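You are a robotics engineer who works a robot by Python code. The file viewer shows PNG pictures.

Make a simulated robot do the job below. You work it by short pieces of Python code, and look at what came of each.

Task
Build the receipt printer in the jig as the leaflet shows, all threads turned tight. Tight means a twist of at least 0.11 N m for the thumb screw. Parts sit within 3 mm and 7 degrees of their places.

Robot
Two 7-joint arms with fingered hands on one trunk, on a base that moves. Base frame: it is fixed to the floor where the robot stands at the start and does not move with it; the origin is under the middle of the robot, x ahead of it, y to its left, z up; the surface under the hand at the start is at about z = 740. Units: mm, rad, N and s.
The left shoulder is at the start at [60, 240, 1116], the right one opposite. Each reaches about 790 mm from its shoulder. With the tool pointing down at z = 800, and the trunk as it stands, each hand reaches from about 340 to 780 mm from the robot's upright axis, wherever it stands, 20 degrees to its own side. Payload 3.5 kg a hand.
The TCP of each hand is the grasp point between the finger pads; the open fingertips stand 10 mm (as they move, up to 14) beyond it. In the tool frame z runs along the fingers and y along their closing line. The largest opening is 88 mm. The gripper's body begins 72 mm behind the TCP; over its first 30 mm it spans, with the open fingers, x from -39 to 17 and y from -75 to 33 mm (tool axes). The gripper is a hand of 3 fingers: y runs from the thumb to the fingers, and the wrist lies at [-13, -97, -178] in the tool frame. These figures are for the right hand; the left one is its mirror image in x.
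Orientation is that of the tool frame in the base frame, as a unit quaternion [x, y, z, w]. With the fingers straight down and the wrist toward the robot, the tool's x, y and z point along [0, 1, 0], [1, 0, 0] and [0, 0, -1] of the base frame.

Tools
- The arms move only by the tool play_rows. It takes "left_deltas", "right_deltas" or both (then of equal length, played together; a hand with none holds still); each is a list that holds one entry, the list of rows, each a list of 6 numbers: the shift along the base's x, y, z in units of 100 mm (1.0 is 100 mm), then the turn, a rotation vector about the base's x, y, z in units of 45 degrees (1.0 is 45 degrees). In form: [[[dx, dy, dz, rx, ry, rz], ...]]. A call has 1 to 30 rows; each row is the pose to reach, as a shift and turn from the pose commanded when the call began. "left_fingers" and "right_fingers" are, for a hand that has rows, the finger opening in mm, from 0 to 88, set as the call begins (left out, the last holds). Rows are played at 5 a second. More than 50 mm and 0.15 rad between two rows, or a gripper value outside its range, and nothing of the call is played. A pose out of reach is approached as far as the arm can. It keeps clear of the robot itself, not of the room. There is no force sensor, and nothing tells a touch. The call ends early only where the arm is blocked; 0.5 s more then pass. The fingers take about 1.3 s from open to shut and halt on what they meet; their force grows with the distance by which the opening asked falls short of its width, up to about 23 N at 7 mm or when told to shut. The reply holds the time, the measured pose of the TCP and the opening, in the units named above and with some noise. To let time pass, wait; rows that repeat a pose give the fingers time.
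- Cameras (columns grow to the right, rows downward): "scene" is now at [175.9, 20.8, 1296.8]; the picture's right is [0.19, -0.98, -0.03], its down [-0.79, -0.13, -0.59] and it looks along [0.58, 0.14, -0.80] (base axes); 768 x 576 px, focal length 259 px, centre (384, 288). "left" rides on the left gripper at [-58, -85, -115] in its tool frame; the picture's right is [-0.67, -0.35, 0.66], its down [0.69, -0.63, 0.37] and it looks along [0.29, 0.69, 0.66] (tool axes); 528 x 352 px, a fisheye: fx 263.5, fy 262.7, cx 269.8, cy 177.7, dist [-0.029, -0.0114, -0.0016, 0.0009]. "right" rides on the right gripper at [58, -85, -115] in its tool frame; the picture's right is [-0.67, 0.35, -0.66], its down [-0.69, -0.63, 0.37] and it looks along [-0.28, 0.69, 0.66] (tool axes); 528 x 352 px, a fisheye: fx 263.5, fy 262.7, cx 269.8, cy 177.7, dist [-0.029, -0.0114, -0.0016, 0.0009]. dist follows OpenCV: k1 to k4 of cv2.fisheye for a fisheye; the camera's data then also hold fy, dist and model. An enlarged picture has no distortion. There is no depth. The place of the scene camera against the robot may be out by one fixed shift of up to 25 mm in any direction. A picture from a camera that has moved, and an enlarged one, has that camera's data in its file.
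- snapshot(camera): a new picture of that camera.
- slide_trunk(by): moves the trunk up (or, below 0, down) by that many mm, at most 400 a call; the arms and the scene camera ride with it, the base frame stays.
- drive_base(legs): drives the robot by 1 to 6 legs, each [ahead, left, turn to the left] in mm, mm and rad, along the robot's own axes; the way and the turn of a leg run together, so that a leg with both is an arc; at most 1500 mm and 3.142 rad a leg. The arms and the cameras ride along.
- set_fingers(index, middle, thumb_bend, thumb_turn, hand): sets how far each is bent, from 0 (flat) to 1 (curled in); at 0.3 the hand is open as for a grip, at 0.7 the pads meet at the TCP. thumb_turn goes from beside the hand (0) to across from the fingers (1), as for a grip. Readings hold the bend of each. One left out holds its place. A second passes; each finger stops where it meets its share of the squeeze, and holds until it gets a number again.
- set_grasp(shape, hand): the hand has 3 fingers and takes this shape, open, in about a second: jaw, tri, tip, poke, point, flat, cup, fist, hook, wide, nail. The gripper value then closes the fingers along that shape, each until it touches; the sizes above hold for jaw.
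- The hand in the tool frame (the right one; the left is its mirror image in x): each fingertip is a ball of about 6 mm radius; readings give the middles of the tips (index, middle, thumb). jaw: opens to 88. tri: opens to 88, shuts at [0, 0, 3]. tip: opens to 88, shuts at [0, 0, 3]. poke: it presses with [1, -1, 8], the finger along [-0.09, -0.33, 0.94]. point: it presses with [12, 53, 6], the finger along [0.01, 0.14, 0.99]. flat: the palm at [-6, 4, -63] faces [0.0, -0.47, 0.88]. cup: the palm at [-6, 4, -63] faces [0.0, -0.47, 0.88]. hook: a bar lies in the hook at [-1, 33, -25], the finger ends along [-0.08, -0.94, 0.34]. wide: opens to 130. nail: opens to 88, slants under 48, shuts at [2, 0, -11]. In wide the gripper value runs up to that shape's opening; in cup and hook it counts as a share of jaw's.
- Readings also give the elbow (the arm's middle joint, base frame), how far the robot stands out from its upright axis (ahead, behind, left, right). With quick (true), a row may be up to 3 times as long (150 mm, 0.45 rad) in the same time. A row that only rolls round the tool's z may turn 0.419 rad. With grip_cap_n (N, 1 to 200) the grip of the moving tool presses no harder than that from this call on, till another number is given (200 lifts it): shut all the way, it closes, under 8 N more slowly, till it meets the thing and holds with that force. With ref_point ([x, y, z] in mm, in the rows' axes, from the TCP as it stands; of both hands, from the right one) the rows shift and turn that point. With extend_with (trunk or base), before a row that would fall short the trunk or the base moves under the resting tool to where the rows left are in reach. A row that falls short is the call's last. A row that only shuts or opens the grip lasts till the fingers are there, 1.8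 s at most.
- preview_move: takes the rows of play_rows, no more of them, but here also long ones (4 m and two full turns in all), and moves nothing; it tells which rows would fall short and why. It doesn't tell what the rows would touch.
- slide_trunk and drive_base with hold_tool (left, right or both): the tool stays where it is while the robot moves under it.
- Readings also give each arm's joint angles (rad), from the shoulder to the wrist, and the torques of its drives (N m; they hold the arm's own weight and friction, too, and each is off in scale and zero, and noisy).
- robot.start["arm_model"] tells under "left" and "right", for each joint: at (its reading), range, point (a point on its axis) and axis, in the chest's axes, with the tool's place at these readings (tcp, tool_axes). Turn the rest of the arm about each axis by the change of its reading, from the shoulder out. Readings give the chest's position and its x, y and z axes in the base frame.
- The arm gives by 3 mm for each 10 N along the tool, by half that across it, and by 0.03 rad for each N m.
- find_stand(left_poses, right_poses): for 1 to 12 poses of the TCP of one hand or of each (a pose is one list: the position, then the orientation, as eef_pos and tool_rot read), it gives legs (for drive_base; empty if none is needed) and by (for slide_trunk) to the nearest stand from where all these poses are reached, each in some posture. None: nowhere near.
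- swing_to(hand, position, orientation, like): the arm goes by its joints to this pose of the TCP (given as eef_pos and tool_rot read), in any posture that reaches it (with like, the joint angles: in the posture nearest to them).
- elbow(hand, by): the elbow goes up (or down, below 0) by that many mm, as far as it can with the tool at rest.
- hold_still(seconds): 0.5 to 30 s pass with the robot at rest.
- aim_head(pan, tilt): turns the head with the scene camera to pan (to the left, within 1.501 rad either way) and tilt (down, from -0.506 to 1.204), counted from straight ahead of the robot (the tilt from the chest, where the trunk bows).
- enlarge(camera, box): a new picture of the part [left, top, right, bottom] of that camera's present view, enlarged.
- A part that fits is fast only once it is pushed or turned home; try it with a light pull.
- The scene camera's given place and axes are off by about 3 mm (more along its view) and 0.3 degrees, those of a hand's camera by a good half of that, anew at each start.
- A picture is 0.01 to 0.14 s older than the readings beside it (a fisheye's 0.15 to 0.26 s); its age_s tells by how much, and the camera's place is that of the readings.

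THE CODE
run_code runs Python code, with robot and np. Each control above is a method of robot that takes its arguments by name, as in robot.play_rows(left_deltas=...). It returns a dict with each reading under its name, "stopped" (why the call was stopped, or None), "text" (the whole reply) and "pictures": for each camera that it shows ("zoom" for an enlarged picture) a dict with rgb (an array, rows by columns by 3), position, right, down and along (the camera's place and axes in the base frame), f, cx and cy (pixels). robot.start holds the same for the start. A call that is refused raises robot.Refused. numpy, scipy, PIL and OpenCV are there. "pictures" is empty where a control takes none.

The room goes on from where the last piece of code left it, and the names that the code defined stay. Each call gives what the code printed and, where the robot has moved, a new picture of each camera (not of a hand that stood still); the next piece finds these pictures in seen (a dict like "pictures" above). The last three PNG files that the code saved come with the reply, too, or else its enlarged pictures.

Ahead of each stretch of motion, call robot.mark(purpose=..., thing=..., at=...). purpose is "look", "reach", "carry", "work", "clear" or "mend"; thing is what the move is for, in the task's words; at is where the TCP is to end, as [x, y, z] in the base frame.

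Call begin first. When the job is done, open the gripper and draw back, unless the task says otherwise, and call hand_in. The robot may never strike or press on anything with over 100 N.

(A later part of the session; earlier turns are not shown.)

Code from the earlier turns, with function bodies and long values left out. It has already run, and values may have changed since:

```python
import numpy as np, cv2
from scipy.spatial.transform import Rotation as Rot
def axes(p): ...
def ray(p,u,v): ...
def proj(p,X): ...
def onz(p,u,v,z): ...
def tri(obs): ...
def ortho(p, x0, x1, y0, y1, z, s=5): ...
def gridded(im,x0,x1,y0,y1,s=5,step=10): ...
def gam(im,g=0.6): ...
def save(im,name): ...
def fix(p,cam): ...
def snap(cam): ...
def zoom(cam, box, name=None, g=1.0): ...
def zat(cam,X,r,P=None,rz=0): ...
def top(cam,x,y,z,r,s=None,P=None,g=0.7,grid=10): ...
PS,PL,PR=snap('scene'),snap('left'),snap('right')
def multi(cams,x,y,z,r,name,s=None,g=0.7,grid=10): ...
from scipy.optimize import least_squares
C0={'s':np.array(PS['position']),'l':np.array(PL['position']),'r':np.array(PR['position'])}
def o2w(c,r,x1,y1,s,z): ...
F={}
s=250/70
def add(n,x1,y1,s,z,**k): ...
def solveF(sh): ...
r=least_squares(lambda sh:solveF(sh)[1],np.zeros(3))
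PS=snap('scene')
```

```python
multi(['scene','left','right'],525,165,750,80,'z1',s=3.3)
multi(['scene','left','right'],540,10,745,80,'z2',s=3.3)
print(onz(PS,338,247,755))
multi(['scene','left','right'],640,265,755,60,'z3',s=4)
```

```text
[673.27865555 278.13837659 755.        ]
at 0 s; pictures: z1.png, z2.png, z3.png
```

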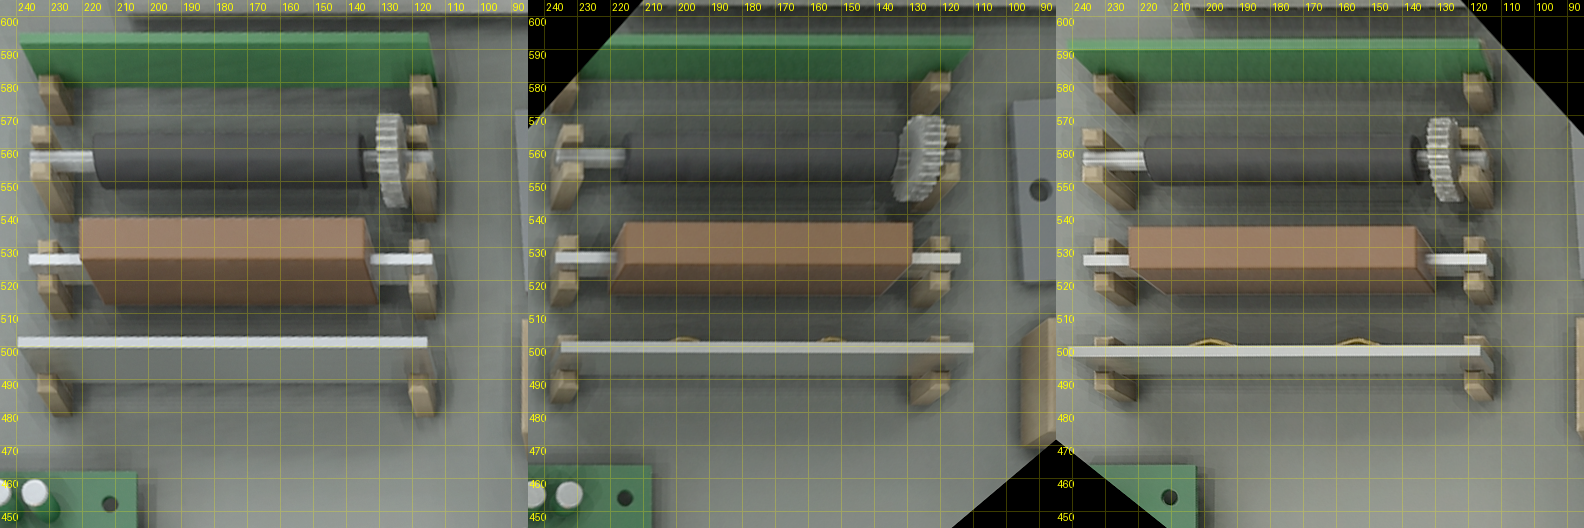

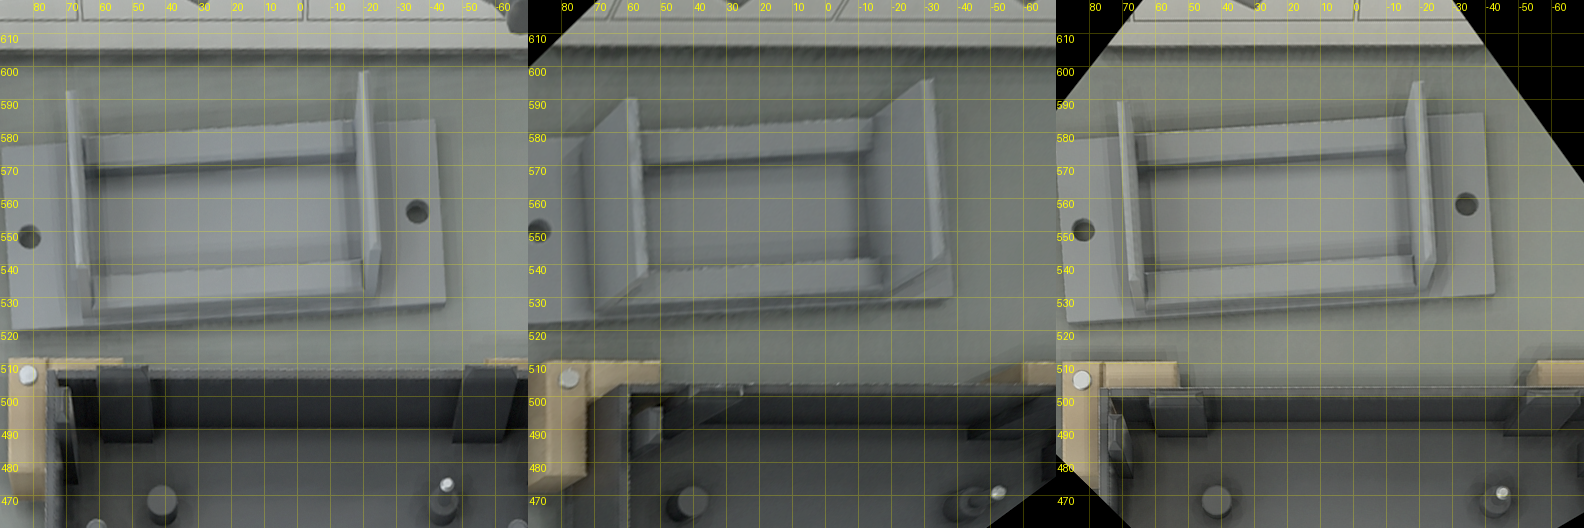

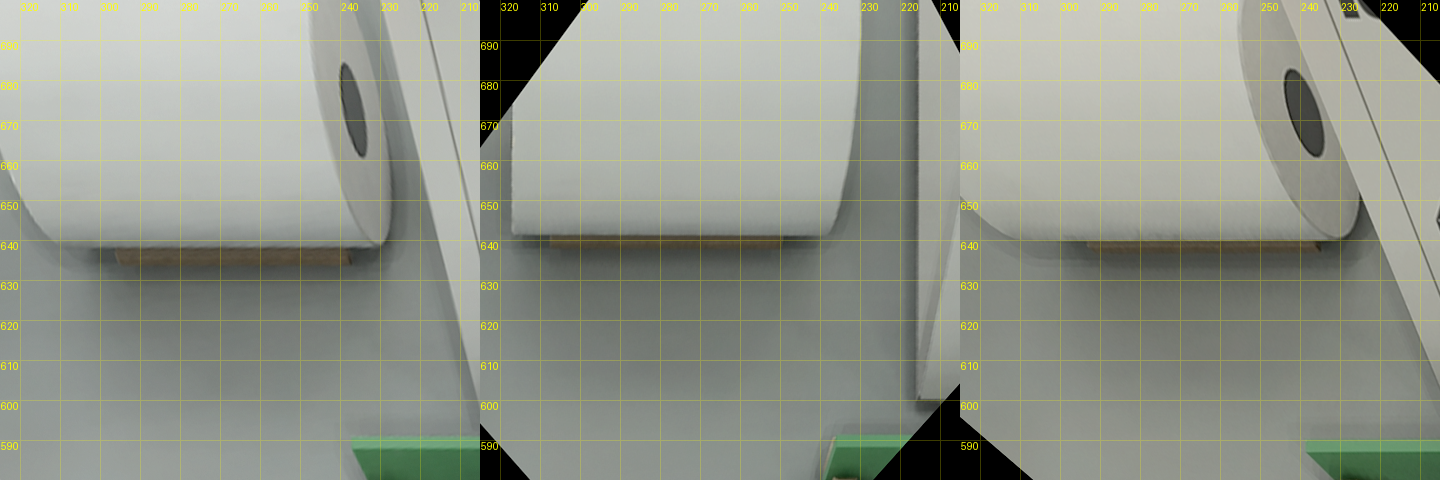

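```python
r=robot.snapshot(camera='left'); print(r.keys()); print(r['text'])
for i in range(4):
    r=robot.snapshot(camera='left'); print(r.get('left_eef_pos'),r.get('left_tool_rot'),r['pictures']['left']['position'],r['pictures']['left']['along'])
multi(['scene','right'],400,-235,770,130,'z1',s=3,g=0.55)
multi(['scene','right'],540,-200,745,130,'z2',s=3,g=0.7)
a=zoom('scene',[462,360,494,410],'z3',0.8)
```

```text
dict_keys(['stopped', 'text', 'taken', 'pictures'])
taken
None None [ 332.5  319.1 1162.8] [ 0.6927  0.2857 -0.6623]
None None [ 332.5  319.1 1162.8] [ 0.6927  0.2857 -0.6623]
None None [ 332.5  319.1 1162.8] [ 0.6927  0.2857 -0.6623]
None None [ 332.5  319.1 1162.8] [ 0.6927  0.2857 -0.6623]
at 0 s; pictures: z1.png, z2.png, z3.png
```

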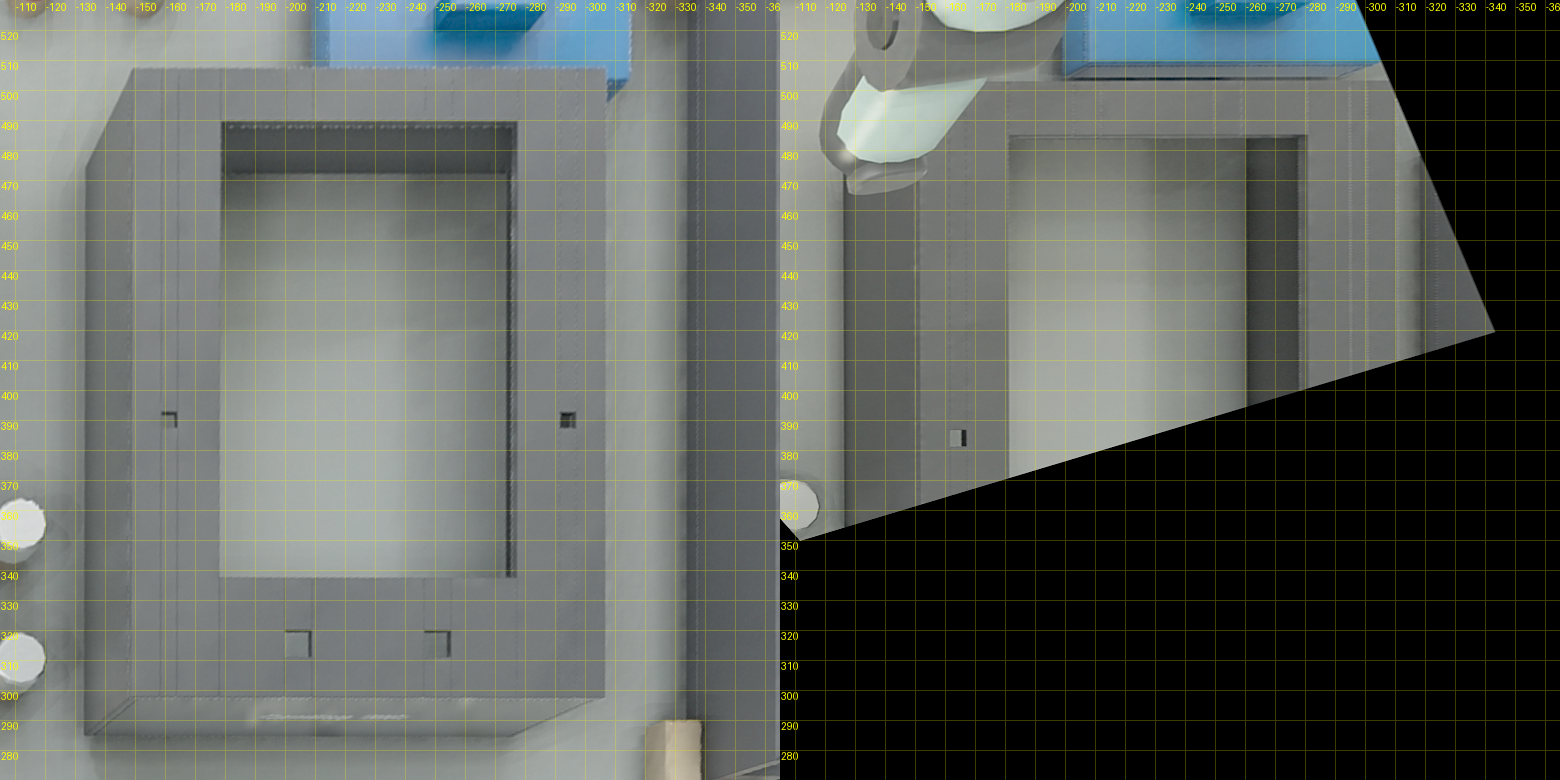

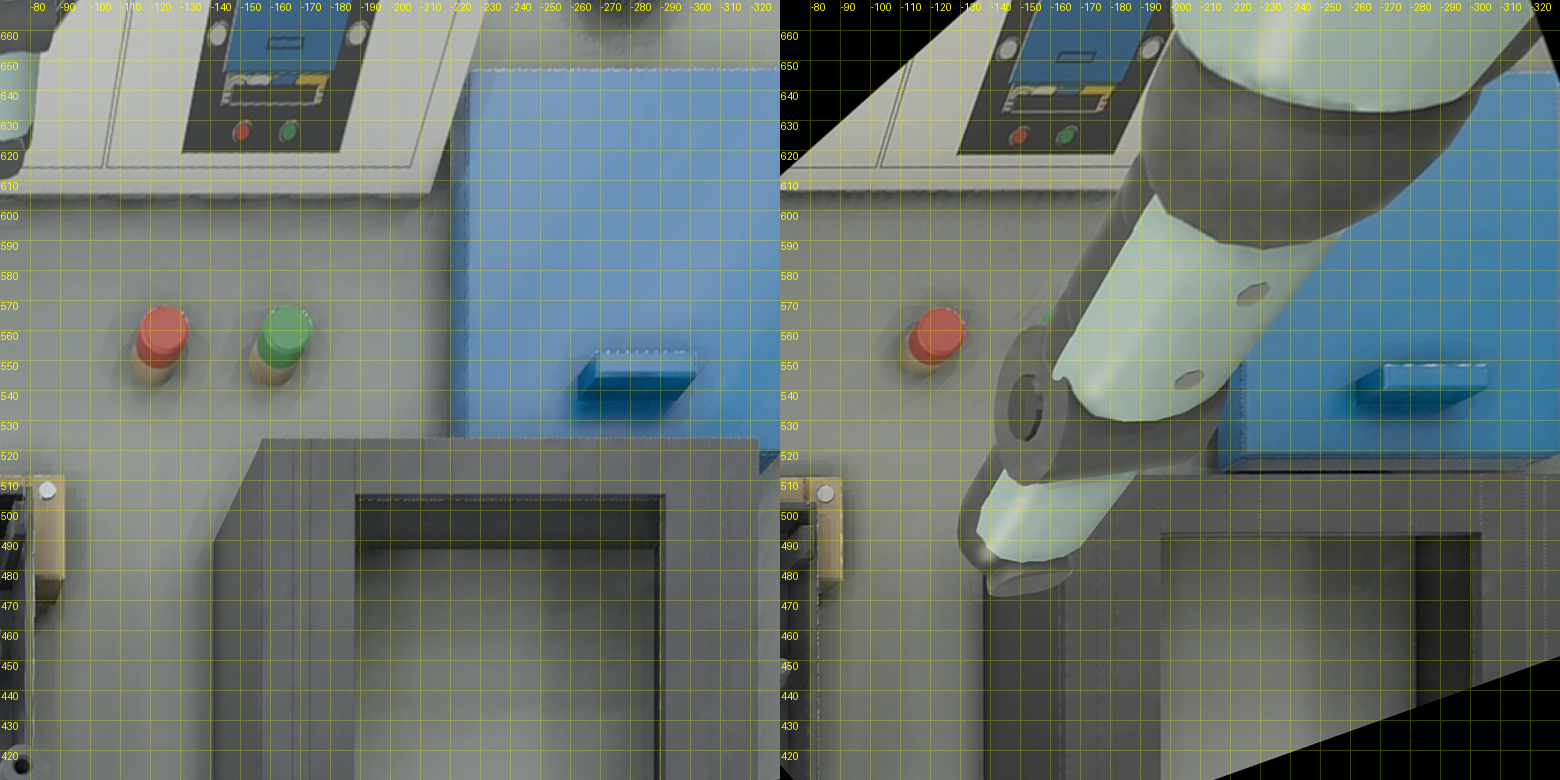

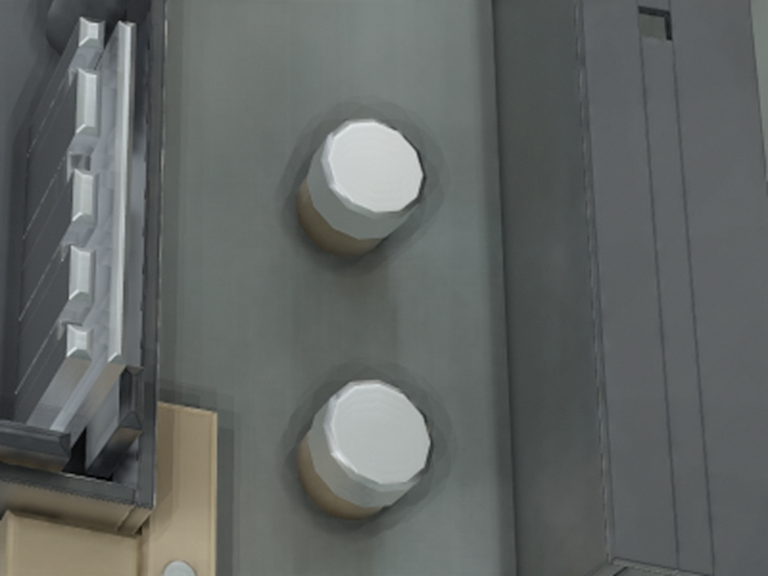

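```python
R0=Rot.from_matrix(np.array([[0,1,0],[1,0,0],[0,0,-1.]]).T)
def ori(yaw=0,pitch=0,roll=0):
    # yaw about base z (deg); pitch about the yawed base y; roll about the yawed base x
    return Rot.from_euler('z',yaw,degrees=True)*Rot.from_euler('y',pitch,degrees=True)*Rot.from_euler('x',roll,degrees=True)*R0
CMD={h:[np.array(robot.start[h+'_eef_pos'],float),R0] for h in('left','right')}
LAST=dict(robot.start)
def path(h,wps,step=40,rstep=0.13,ease=True,blend=25,n=None):
    P=[CMD[h][0]]+[np.array(w[0],float) for w in wps]
    Q=[CMD[h][1]]
    for w in wps: Q.append(w[1] if len(w)>1 and w[1] is not None else Q[-1])
    pts=[];rv=[]
    for i in range(len(P)-1):
        d=(Q[i+1]*Q[i].inv()).as_rotvec()
        m=max(2,int(max(np.linalg.norm(P[i+1]-P[i]),np.linalg.norm(d)*step/rstep)*2))
        for t in np.arange(m)/m:
            pts.append(P[i]+t*(P[i+1]-P[i])); rv.append((Rot.from_rotvec(d*t)*Q[i]*Q[0].inv()).as_rotvec())
    pts.append(P[-1]); rv.append((Q[-1]*Q[0].inv()).as_rotvec())
    pts=np.array(pts); rv=np.array(rv)
    rv_=rv.copy()
    for i in range(1,len(rv)):
        if np.linalg.norm(rv[i]-rv[i-1])>3:
            a=np.linalg.norm(rv[i]); rv[i]=rv[i]*(a-2*np.pi)/a
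    if len(wps)>1 and blend>0:
        N=len(pts); k=int(blend*2); cp=np.vstack([np.zeros(3),np.cumsum(pts,0)]); cr=np.vstack([np.zeros(3),np.cumsum(rv,0)])
        i=np.arange(N); w=np.minimum(k,np.minimum(i,N-1-i))
        pts=(cp[i+w+1]-cp[i-w])/(2*w+1)[:,None]; rv=(cr[i+w+1]-cr[i-w])/(2*w+1)[:,None]
    ds=np.maximum(np.linalg.norm(np.diff(pts,axis=0),axis=1)/step,np.linalg.norm(np.diff(rv,axis=0),axis=1)/rstep)
    S=np.r_[0,np.cumsum(ds)]+np.arange(len(pts))*1e-9
    if n is None: n=max(1,int(np.ceil(S[-1]+(1.5 if ease and S[-1]>0.5 else 0)-1e-6)))
    v=np.ones(n)
    if ease and n>=3: v[0]=0.55; v[-1]=0.3; v[-2]=0.7
    t=np.cumsum(v)/v.sum()*S[-1]
    return [(np.array([np.interp(a,S,pts[:,j]) for j in range(3)]),np.array([np.interp(a,S,rv[:,j]) for j in range(3)])) for a in t]
def rows_of(h,pl): return [[float(x) for x in np.r_[(p-CMD[h][0])/100,r/(np.pi/4)]] for p,r in pl]
def show(r,hs=('left','right')):
    if r.get('stopped'): print('STOPPED',r['stopped'],'|',r['text'][:400])
    for h in hs:
        p=np.array(r[h+'_eef_pos']); q=Rot.from_quat(r[h+'_tool_rot'])
        print(h,'t',r['clock'],'pos',p,'err',(p-CMD[h][0]).round(1),'rot err',np.degrees((q*CMD[h][1].inv()).as_rotvec()).round(2),'open',r[h+'_opening'],'tips',r[h+'_fingertips'])
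def go(left=None,right=None,lf=None,rf=None,hold=0,preview=False,quiet=False,extra=None,**kw):
    global LAST
    W={h:w for h,w in(('left',left),('right',right)) if w is not None}
    pl={h:path(h,w,**kw) for h,w in W.items()}
    n=max(len(p) for p in pl.values())
    if len(pl)>1 and 'n' not in kw: pl={h:path(h,w,n=n,**kw) for h,w in W.items()}
    a={}
    for h in pl:
        pl[h]=pl[h]+[pl[h][-1]]*hold; a[h+'_deltas']=[rows_of(h,pl[h])]
    if preview:
        r=robot.preview_move(**a); print(n,r['text']); return r
    if lf is not None: a['left_fingers']=float(lf)
    if rf is not None: a['right_fingers']=float(rf)
    if extra: a.update(extra)
    r=robot.play_rows(**a); LAST=r
    for h in pl:
        p,rv=pl[h][-1]; CMD[h]=[p,Rot.from_rotvec(rv)*CMD[h][1]]
    if not quiet or r.get('stopped'): show(r,list(pl))
    if r.get('stopped'): raise RuntimeError('stopped: '+str(r['stopped']))
    return r
WATCH_R=([470,-195,865],ori(65))
go(left=[([455,271.7,800],ori(0))],right=[([470,-150,960],ori(35)),WATCH_R],preview=True)
for nm,p,y in [('pcb',[467.8,13.6,760],0),('fuse',[298,292,745],0),('fuse90',[298,292,745],-90),('gear',[340,-35,775],0),('gear45',[340,-35,775],-45),('gear90',[340,-35,775],-90),('bar',[318,0,790],0),('mod',[298,243,745],0),('roll',[668,277,760],0)]:
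    print(nm,end=' '); go(left=[([455,271.7,800],ori(0)),(np.array(p)+[0,0,60],ori(y)),(p,)],preview=True,step=100,rstep=0.4)
```

```text
11 right hand would fall short: row 9, 10, 11 (row 9: joint 7 at its end (1 is at the shoulder); short by 17.0 mm and 0.087 rad; another posture of the arm reaches the last pose; with extend_with the robot looks for a place from which the rows are in reach)
left fingertips at the last pose, as now bent (base frame): [[503.0, 265.0, 800.0], [504.0, 279.0, 799.0], [404.0, 270.0, 801.0]]
right fingertips at the last pose, as now bent (base frame): [[484.0, -149.0, 864.0], [498.0, -154.0, 863.0], [447.0, -241.0, 865.0]]
pcb 8 every row is in reach
left fingertips at the last pose, as now bent (base frame): [[516.0, 7.0, 760.0], [517.0, 21.0, 759.0], [417.0, 12.0, 761.0]]
fuse 7 left hand would fall short: row 6, 7 (row 6: joint 1, 2, 4 at its end (1 is at the shoulder); short by 20.0 mm and 0.0 rad; another posture of the arm reaches the last pose; with extend_with the robot looks for a place from which the rows are in reach)
left fingertips at the last pose, as now bent (base frame): [[346.0, 285.0, 745.0], [347.0, 299.0, 744.0], [247.0, 290.0, 746.0]]
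fuse90 9 every row is in reach
left fingertips at the last pose, as now bent (base frame): [[292.0, 241.0, 745.0], [306.0, 240.0, 744.0], [297.0, 340.0, 746.0]]
gear 8 every row is in reach
left fingertips at the last pose, as now bent (base frame): [[388.0, -42.0, 775.0], [389.0, -28.0, 774.0], [289.0, -37.0, 776.0]]
gear45 8 every row is in reach
left fingertips at the last pose, as now bent (base frame): [[370.0, -75.0, 775.0], [381.0, -66.0, 774.0], [304.0, -1.0, 776.0]]
gear90 9 every row is in reach
left fingertips at the last pose, as now bent (base frame): [[334.0, -86.0, 775.0], [348.0, -87.0, 774.0], [339.0, 13.0, 776.0]]
bar 8 every row is in reach
left fingertips at the last pose, as now bent (base frame): [[366.0, -7.0, 790.0], [367.0, 7.0, 789.0], [267.0, -2.0, 791.0]]
mod 7 left hand would fall short: row 5, 6 (row 5: joint 4 at its end (1 is at the shoulder); short by 20.0 mm and 0.0 rad; another posture of the arm reaches the last pose; with extend_with the robot looks for a place from which the rows are in reach)
left fingertips at the last pose, as now bent (base frame): [[346.0, 236.0, 745.0], [347.0, 250.0, 744.0], [247.0, 241.0, 746.0]]
roll 7 every row is in reach
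left fingertips at the last pose, as now bent (base frame): [[716.0, 270.0, 760.0], [717.0, 284.0, 759.0], [617.0, 275.0, 761.0]]
at 0 s; pictures: scene
```

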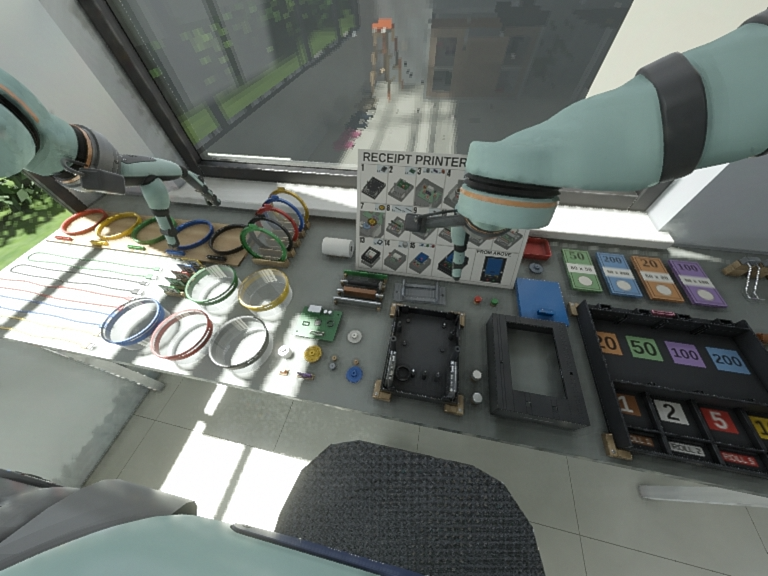

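```python
def pose(p,R): return [float(x) for x in list(p)+list(R.as_quat())]
Lp=[pose([298,292,745],ori(0)),pose([298,243,742],ori(0)),pose([668,277,755],ori(0)),pose([340,-35,775],ori(0)),pose([318,0,830],ori(0)),pose([298,243,800],ori(0)),pose([467,13,755],ori(0))]
r=robot.find_stand(left_poses=Lp); print(r['text'])
for y in (35,45,55):
    for p in ([470,-195,865],[500,-190,880],[430,-200,880]):
        print(y,p,end=' '); r=robot.preview_move(right_deltas=[rows_of('right',path('right',[(p,ori(y))]))]); print(r['text'].split('\n')[0])
for y in (-30,-60,-90):
    p=[384,-65,830];print(y,p,end=' '); r=robot.preview_move(right_deltas=[rows_of('right',path('right',[(p,ori(y))]))]); print(r['text'].split('\n')[0])
for y in (30,50,70,90):
    p=[384,-65,830];print(y,p,end=' '); r=robot.preview_move(right_deltas=[rows_of('right',path('right',[(p,ori(y))]))]); print(r['text'].split('\n')[0])
```

```text
legs: [[0.0, -75.0, 0.0]]
by: 0.0
35 [470, -195, 865] every row is in reach
35 [500, -190, 880] every row is in reach
35 [430, -200, 880] every row is in reach
45 [470, -195, 865] every row is in reach
45 [500, -190, 880] every row is in reach
45 [430, -200, 880] every row is in reach
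55 [470, -195, 865] every row is in reach
55 [500, -190, 880] every row is in reach
55 [430, -200, 880] every row is in reach
-30 [384, -65, 830] every row is in reach
-60 [384, -65, 830] every row is in reach
-90 [384, -65, 830] every row is in reach
30 [384, -65, 830] right hand would fall short: row 5, 6, 7 (row 5: joint 5 at its end (1 is at the shoulder); short by 6.0 mm and 0.017 rad; another posture of the arm reaches the last pose; with extend_with the robot looks for a place from which the rows are in reach)
50 [384, -65, 830] every row is in reach
70 [384, -65, 830] every row is in reach
90 [384, -65, 830] every row is in reach
at 0 s; pictures: scene
```

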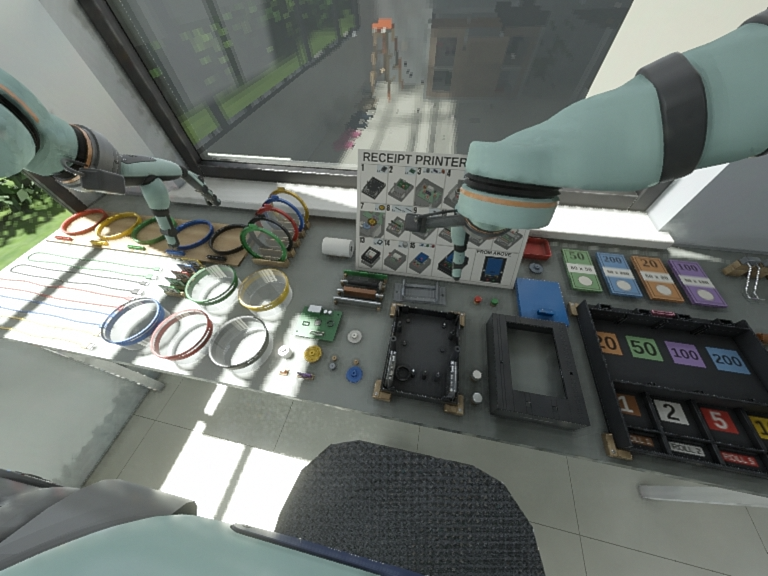

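```python
AM=robot.start['arm_model']
def fk(h,q,chest=None):
    m=AM[h]; R=np.eye(3); t=np.zeros(3); pts=[]
    for i in range(7):
        a=np.array(m['axis'][i]); a=a/np.linalg.norm(a); p=np.array(m['point'][i])
        pts.append(R@p+t)
        Ri=Rot.from_rotvec(a*(q[i]-m['at'][i])).as_matrix()
        t=R@(p-Ri@p)+t; R=R@Ri
    cp,cA=chest or (np.array(LAST['chest position']),np.array(LAST['chest axes']))
    return cp+cA.T@(R@np.array(m['tcp'])+t), cA.T@R@np.array(m['tool_axes']).T, [cp+cA.T@p for p in pts]
def ik(h,p,R,q0,chest=None,w=0.3):
    rg=np.array(AM[h]['range']); mid=rg.mean(1); half=(rg[:,1]-rg[:,0])/2
    def f(q):
        P,M,_=fk(h,q,chest)
        return np.r_[P-p,200*Rot.from_matrix(M@R.as_matrix().T).as_rotvec(),w*((q-mid)/half)**4]
    r=least_squares(f,np.clip(q0,rg[:,0]+1e-3,rg[:,1]-1e-3),bounds=(rg[:,0],rg[:,1]),max_nfev=200)
    q=r.x; return q,np.linalg.norm(r.fun[:6]),np.min(np.minimum(q-rg[:,0],rg[:,1]-q))
for h in('left','right'):
    P,M,pts=fk(h,robot.start[h+'_joint angles']); print(P.round(1),np.array(pts).round(0).tolist())
cp,cA=np.array(LAST['chest position']),np.array(LAST['chest axes'])
qL=np.array(robot.start['left_joint angles']); qR=np.array(robot.start['right_joint angles'])
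T=[('mod',[298,243,742],0),('modup',[298,243,800],0),('fuse',[298,292,745],0),('roll',[668,277,755],0),('pcb',[468,13,755],0),('gear',[340,-35,775],0),('bar',[318,0,830],0),('buz',[440,-32,755],0)]
for d in ([0,0,0],[0,0,50],[-40,0,0],[-50,0,20],[0,0,90]):
    print(d)
    for n,p,y in T:
        q,e,m=ik('left',np.array(p,float),ori(y),qL,(cp+d,cA)); print('  ',n,q.round(2),round(e,1),round(m,2),fk('left',q,(cp+d,cA))[2][3].round(0))
```

```text
[ 412.1  375.5 1051.5] [[61.0, 173.0, 1117.0], [60.0, 240.0, 1117.0], [60.0, 330.0, 1122.0], [87.0, 540.0, 1143.0], [171.0, 507.0, 1176.0], [315.0, 388.0, 1229.0], [348.0, 388.0, 1185.0]]
[463.7 -29.2 995.7] [[61.0, -174.0, 1117.0], [81.0, -231.0, 1146.0], [149.0, -255.0, 1200.0], [324.0, -287.0, 1317.0], [355.0, -205.0, 1279.0], [367.0, -42.0, 1173.0], [400.0, -42.0, 1130.0]]
[0, 0, 0]
   mod [-0.35  0.36 -0.18  2.47  0.5  -1.5   0.76] 0.0 0.04 [-68. 338. 861.]
   modup [-0.2   0.16 -0.    2.51  0.76 -1.86  0.68] 33.0 0.0 [-25. 287. 831.]
   fuse [-0.39  0.56 -0.06  2.45  0.64 -1.38  0.79] 0.0 0.07 [-70. 396. 892.]
   roll [ 0.94  0.69 -0.66  1.1   0.97 -1.07  0.79] 0.0 1.07 [299. 375. 968.]
   pcb [ 0.79  0.35 -0.96  1.81  0.72 -1.91  1.8 ] 0.0 0.71 [266. 290. 890.]
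   gear [-1.15  2.57  1.02  2.48  0.74 -0.82  2.38] 194.2 0.0 [ 264.  421. 1228.]
   bar [-1.15  2.57  1.11  2.51  0.93 -0.94  2.33] 141.6 0.0 [ 265.  419. 1230.]
   buz [ 0.72  0.17 -0.94  1.77  0.62 -2.01  1.81] 0.0 0.57 [243. 242. 868.]
[0, 0, 50]
   mod [-0.32  0.55 -0.33  2.31  0.33 -1.27  0.94] 0.0 0.2 [-54. 388. 929.]
   modup [-0.34  0.34 -0.17  2.5   0.52 -1.54  0.76] 0.0 0.02 [-66. 335. 909.]
   fuse [-0.35  0.76 -0.27  2.3   0.42 -1.13  0.99] 0.0 0.22 [-48. 441. 968.]
   roll [ 0.9   0.57 -0.57  0.93  0.86 -0.95  0.64] 0.0 0.89 [297. 348. 994.]
   pcb [ 0.64  0.25 -0.88  1.68  0.47 -1.72  1.6 ] 0.0 0.65 [225. 272. 909.]
   gear [ 0.33  0.06 -1.    1.93  0.26 -2.02  1.68] 0.0 0.46 [126. 227. 870.]
   bar [-1.15  2.57  0.98  2.51  0.74 -0.87  2.4 ] 166.8 0.0 [ 264.  422. 1277.]
   buz [ 0.69  0.18 -1.    1.65  0.48 -1.81  1.76] 0.0 0.58 [232. 245. 911.]
[-40, 0, 0]
   mod [-0.19  0.44 -0.2   2.39  0.56 -1.56  0.89] 0.0 0.13 [-56. 364. 852.]
   modup [-0.11  0.12 -0.    2.51  0.74 -1.95  0.71] 6.2 0.0 [-35. 276. 822.]
   fuse [-0.23  0.61 -0.09  2.36  0.69 -1.44  0.86] 0.0 0.15 [-63. 409. 881.]
   roll [ 1.09  0.58 -0.67  0.76  1.02 -0.95  0.58] 0.0 0.72 [292. 333. 987.]
   pcb [ 0.87  0.35 -0.94  1.66  0.73 -1.78  1.72] 0.0 0.75 [245. 282. 906.]
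   gear [-1.15  2.57  1.03  2.41  0.75 -0.78  2.33] 196.6 0.0 [ 224.  421. 1228.]
   bar [-1.15  2.57  1.11  2.47  0.9  -0.93  2.33] 141.5 0.0 [ 225.  419. 1230.]
   buz [ 0.88  0.23 -0.99  1.65  0.71 -1.89  1.83] 0.0 0.63 [243. 248. 899.]
[-50, 0, 20]
   mod [-0.13  0.59 -0.31  2.31  0.52 -1.46  1.02] 0.0 0.21 [-45. 399. 886.]
   modup [-0.1   0.43 -0.15  2.46  0.71 -1.78  0.96] 0.0 0.05 [-41. 363. 866.]
   fuse [-0.2   0.66 -0.16  2.28  0.63 -1.35  0.89] 0.0 0.23 [-61. 420. 905.]
   roll [ 1.18  0.51 -0.81  0.5   1.14 -0.78  0.43] 0.0 0.47 [ 298.  304. 1020.]
   pcb [ 0.86  0.32 -0.94  1.58  0.66 -1.69  1.66] 0.0 0.72 [232. 277. 922.]
   gear [ 0.55  0.1  -0.95  1.9   0.51 -2.12  1.79] 0.0 0.5 [143. 231. 861.]
   bar [-1.15  2.57  1.07  2.44  0.83 -0.88  2.33] 152.0 0.0 [ 215.  420. 1249.]
   buz [ 0.89  0.23 -1.02  1.56  0.66 -1.78  1.79] 0.0 0.63 [234. 246. 920.]
[0, 0, 90]
   mod [-0.22  0.73 -0.53  2.18  0.19 -1.14  1.2 ] 0.0 0.33 [-18. 430. 985.]
   modup [-0.33  0.51 -0.29  2.37  0.39 -1.34  0.9 ] 0.0 0.14 [-58. 378. 965.]
   fuse [-0.31  0.77 -0.36  2.16  0.3  -1.    1.03] 0.0 0.35 [ -39.  440. 1003.]
   roll [ 0.91  0.47 -0.53  0.73  0.8  -0.8   0.5 ] 0.0 0.69 [ 301.  321. 1026.]
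   pcb [ 0.65  0.27 -0.96  1.56  0.41 -1.56  1.63] 0.0 0.67 [227. 274. 951.]
   gear [ 0.45  0.16 -1.12  1.83  0.32 -1.94  1.86] 0.0 0.56 [161. 251. 919.]
   bar [ 0.16  0.07 -0.93  2.11  0.16 -2.01  1.51] 0.0 0.4 [ 74. 237. 904.]
   buz [ 0.68  0.17 -1.06  1.53  0.4  -1.65  1.76] 0.0 0.58 [229. 244. 949.]
at 0 s; pictures: none, as the robot has not moved
```

```python
robot.mark(purpose='reach',thing='circuit board',at=[455,272,800])
r=robot.slide_trunk(by=80,hold_tool='both'); LAST=r; print(r['text'])
for h in CMD: CMD[h]=[np.array(r[h+'_eef_pos'],float),R0]
WATCH_R=([470,-195,870],ori(55))
go(left=[([455,271.7,800],ori(0))],right=[WATCH_R],preview=True)
```

```text
clock: 1.9
left_eef_pos: [415.6, 377.0, 1047.3]
left_tool_rot: [0.707, 0.707, -0.002, 0.0]
left_opening: 87.6
left_shape: jaw
left_bend: [0.3, 0.3, 0.3, 0.97]
left_fingertips: [[-4.3, 49.3, 2.6], [8.7, 49.5, 2.8], [-0.1, -50.1, 0.3]]
left_joint angles: [0.096, 1.574, 0.073, 2.199, 1.581, -1.34, 1.117]
left_joint torques: [4.59, 10.05, 5.97, 0.25, -0.13, 0.0, 0.12]
left_elbow: [73.5, 542.1, 1205.6]
right_eef_pos: [467.1, -27.3, 991.6]
right_tool_rot: [0.708, 0.706, -0.002, -0.001]
right_opening: 87.4
right_shape: jaw
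right_bend: [0.3, 0.3, 0.3, 0.97]
right_fingertips: [[4.7, 48.3, 2.0], [-8.6, 49.6, 2.6], [-0.1, -49.9, 1.4]]
right_joint angles: [2.051, 0.628, -1.995, 1.974, -2.41, 1.185, -1.456]
right_joint torques: [13.48, 4.44, 5.46, -1.75, -0.33, 0.24, -0.19]
right_elbow: [329.4, -262.8, 1350.1]
trunk travel left (down, up): [-280.0, 175.0]
robot x, y, heading: [-2.4, 1.7, -0.002]
stands out: [531.0, 230.0, 607.0, 331.0]
chest position: [-3.9, 1.4, 1205.9]
chest axes: [[0.9966, -0.0001, -0.0828], [0.0, 1.0, -0.0014], [0.0828, 0.0014, 0.9966]]
head pan, tilt: [0.19, 0.764]
9 every row is in reach
left fingertips at the last pose, as now bent (base frame): [[502.0, 266.0, 800.0], [503.0, 280.0, 799.0], [403.0, 271.0, 801.0]]
right fingertips at the last pose, as now bent (base frame): [[492.0, -153.0, 870.0], [505.0, -160.0, 869.0], [440.0, -237.0, 871.0]]
at 2 s; pictures: scene
```

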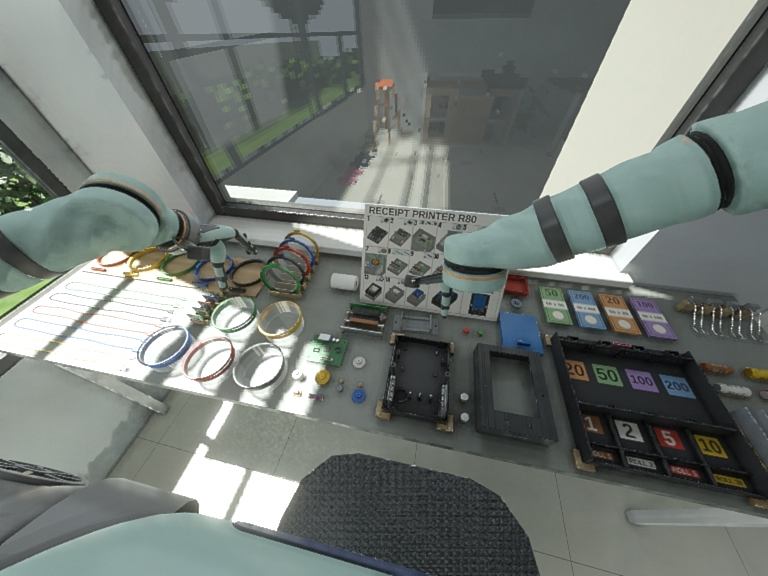

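```python
robot.mark(purpose='reach',thing='circuit board',at=[455,272,790])
r=go(left=[([455,271.7,850],ori(0)),([455,271.7,790],)],right=[WATCH_R],lf=34)
print(r['text']); print(r['pictures'].keys())
```

```text
left t 4.9 pos [452.3 270.7 792.9] err [-2.7 -1.   2.9] rot err [-0.16  0.16  0.  ] open 35.6 tips [[-4.8, 22.5, 2.5], [9.0, 22.4, 2.3], [-0.2, -23.0, 2.7]]
right t 4.9 pos [ 467.3 -195.8  872.2] err [-2.7 -0.8  2.2] rot err [ 0.07  0.22 -0.02] open 87.4 tips [[4.7, 48.3, 2.0], [-8.6, 49.6, 2.6], [-0.1, -49.9, 1.4]]
clock: 4.9
left_eef_pos: [452.3, 270.7, 792.9]
left_tool_rot: [0.707, 0.707, -0.002, 0.0]
left_opening: 35.6
left_shape: jaw
left_bend: [0.55, 0.55, 0.53, 1.0]
left_fingertips: [[-4.8, 22.5, 2.5], [9.0, 22.4, 2.3], [-0.2, -23.0, 2.7]]
left_joint angles: [0.302, 0.871, -0.602, 1.888, 0.702, -1.241, 1.196]
left_joint torques: [7.72, 6.49, 4.76, 3.57, -0.22, 0.02, 0.05]
left_elbow: [127.9, 455.0, 1005.5]
right_eef_pos: [467.3, -195.8, 872.2]
right_tool_rot: [0.301, 0.954, 0.0, -0.002]
right_opening: 87.4
right_shape: jaw
right_bend: [0.3, 0.3, 0.3, 0.97]
right_fingertips: [[4.7, 48.3, 2.0], [-8.6, 49.6, 2.6], [-0.1, -49.9, 1.4]]
right_joint angles: [1.742, 1.047, -2.309, 1.824, -2.34, -0.005, -2.267]
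right_joint torques: [12.98, 2.57, 5.04, -1.23, 0.0, -0.08, -0.16]
right_elbow: [297.0, -406.1, 1278.4]
left joints allow a turn about the tool's z of: [4.887, -2.094]
right joints allow a turn about the tool's z of: [0.698, -2.094]
trunk travel left (down, up): [-280.0, 175.0]
robot x, y, heading: [-2.4, 1.7, -0.002]
stands out: [518.0, 230.0, 533.0, 484.0]
chest position: [-1.9, 0.1, 1203.8]
chest axes: [[0.9964, 0.0, -0.0844], [0.0, 1.0, -0.0002], [0.0844, 0.0002, 0.9964]]
head pan, tilt: [0.19, 0.764]
dict_keys([])
at 5 s; pictures: scene, right, left
```

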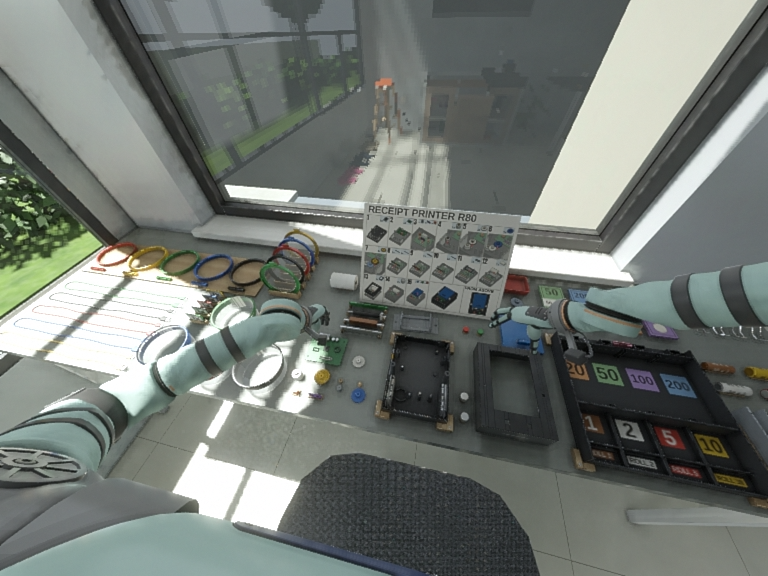

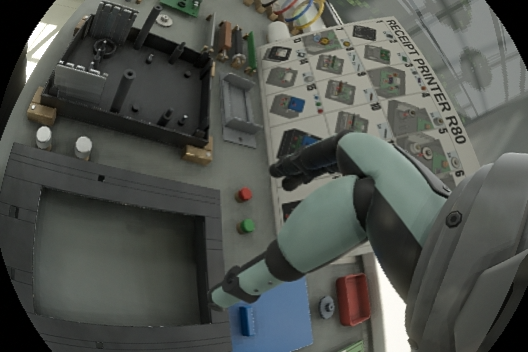

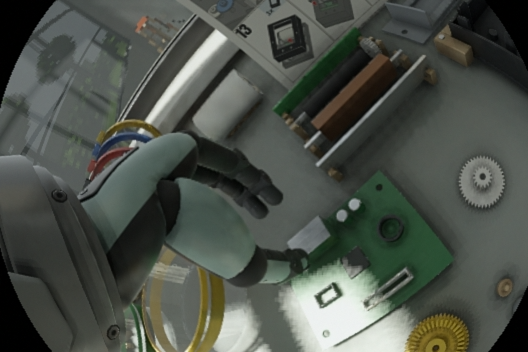

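```python
for h in CMD: CMD[h][0]=np.array(LAST[h+'_eef_pos'],float)
PS,PL,PR=snap('scene'),snap('left'),snap('right')
print(PS['position'],PL['position'],PR['position'])
a=zoom('scene',[436,222,518,262],'z1')
a=zoom('scene',[362,250,440,285],'z2')
a=zoom('scene',[430,252,508,292],'z3')
```

```text
[ 114.1   22.1 1392.7] [370.7 212.4 907.5] [ 371.6 -231.2  987.6]
at 5 s; pictures: z1.png, z2.png, z3.png
```

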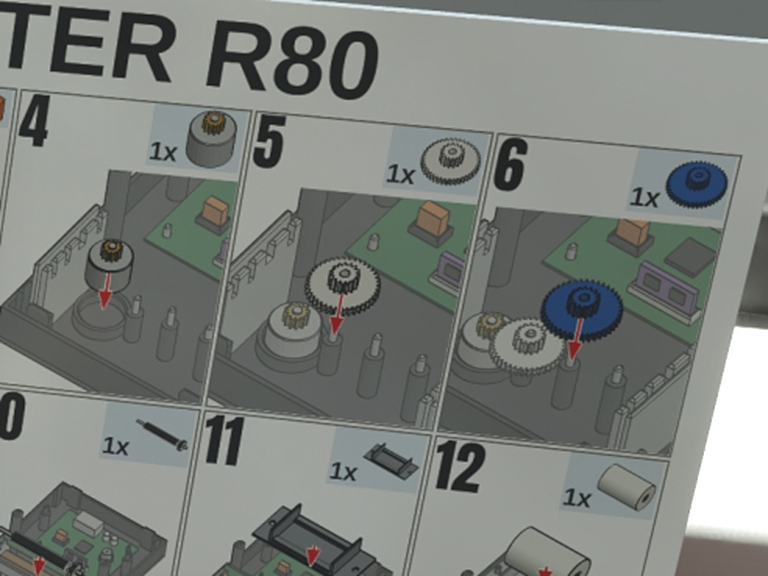

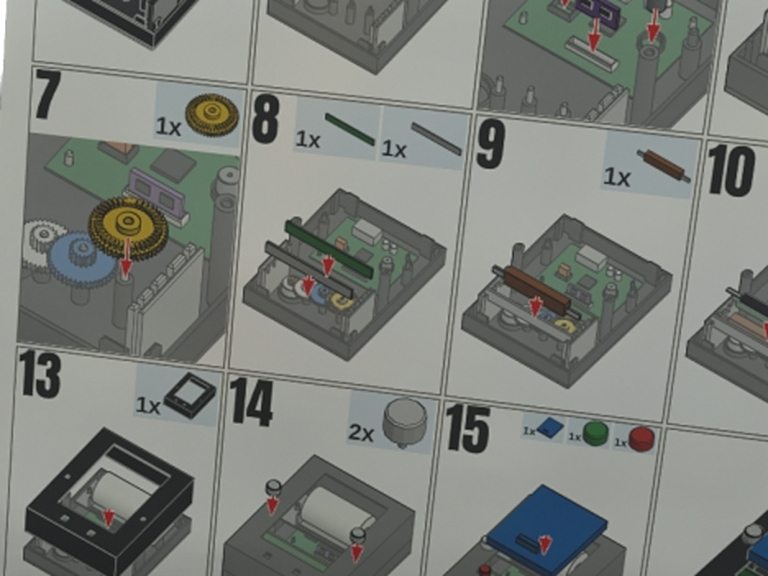

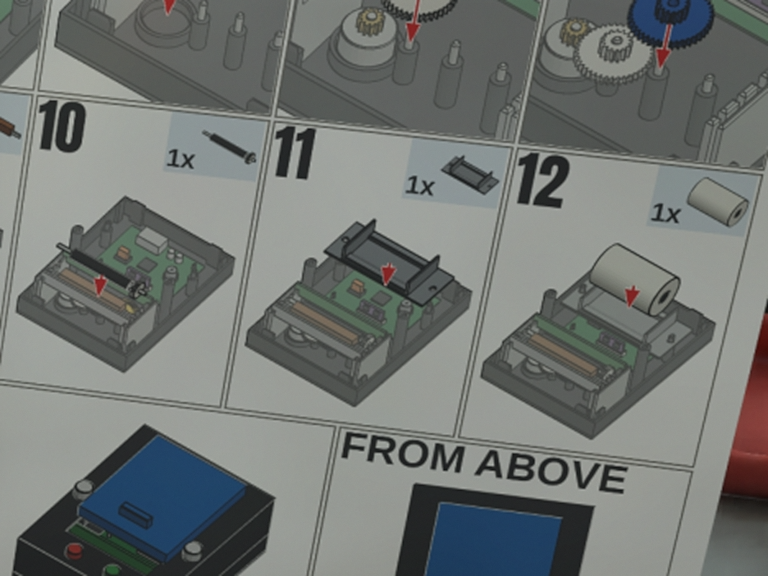

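```python
# leaflet plane from corners
TL,e=tri([(PS,364.5,204),(PR,391,14)]); print(TL,e)
BL=onz(PS,359.5,303,736); BR=onz(PS,501.5,321,736); print(BL,BR)
def plane_view(cam,O,ex,ey,w,h,s,P=None,g=0.8):
    P=P or snap(cam)
    cs=np.array([O,O+ex*w,O+ey*h,O+ex*w+ey*h]); uv=proj(P,cs); H,W=P['rgb'].shape[:2]
    lo=np.clip(uv.min(0),0,[W-4,H-4]); hi=np.clip(uv.max(0),lo+4,[W,H])
    p=zoom(cam,[lo[0],lo[1],hi[0],hi[1]])
    a=(np.arange(int(w*s))+.5)/s; b=(np.arange(int(h*s))+.5)/s
    X=O+a[None,:,None]*ex+b[:,None,None]*ey
    uv=proj(p,X).astype(np.float32)
    return gam(cv2.remap(p['rgb'],uv[...,0],uv[...,1],cv2.INTER_CUBIC),g)
ex=np.array([0,-1.,0]); ey=BL-TL; ey[1]=0; Hh=np.linalg.norm(ey); ey/=Hh; print(Hh,ey)
O=np.array([TL[0],BL[1],TL[2]])
def panel(cam,i,j,s=9):
    return plane_view(cam,O+ex*(6+68.3*j-3)+ey*(Hh*(0.145+0.275*i)-3),ex,ey,76,Hh*0.275+8,s)
save(np.hstack([panel('right',1,1),panel('right',1,2)]),'z1')
save(np.hstack([panel('right',1,3),panel('right',1,4)]),'z2')
save(np.hstack([panel('right',1,5),panel('right',2,0)]),'z3')
```

```text
[ 745.94104328  207.46666197 1003.37809542] [3.46, 3.46]
[604.98163179 207.49601985 736.        ] [ 613.79906328 -232.22325823  736.        ]
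302.2591629704199 [-0.46635281  0.         -0.88459881]
at 5 s; pictures: z1.png, z2.png, z3.png
```

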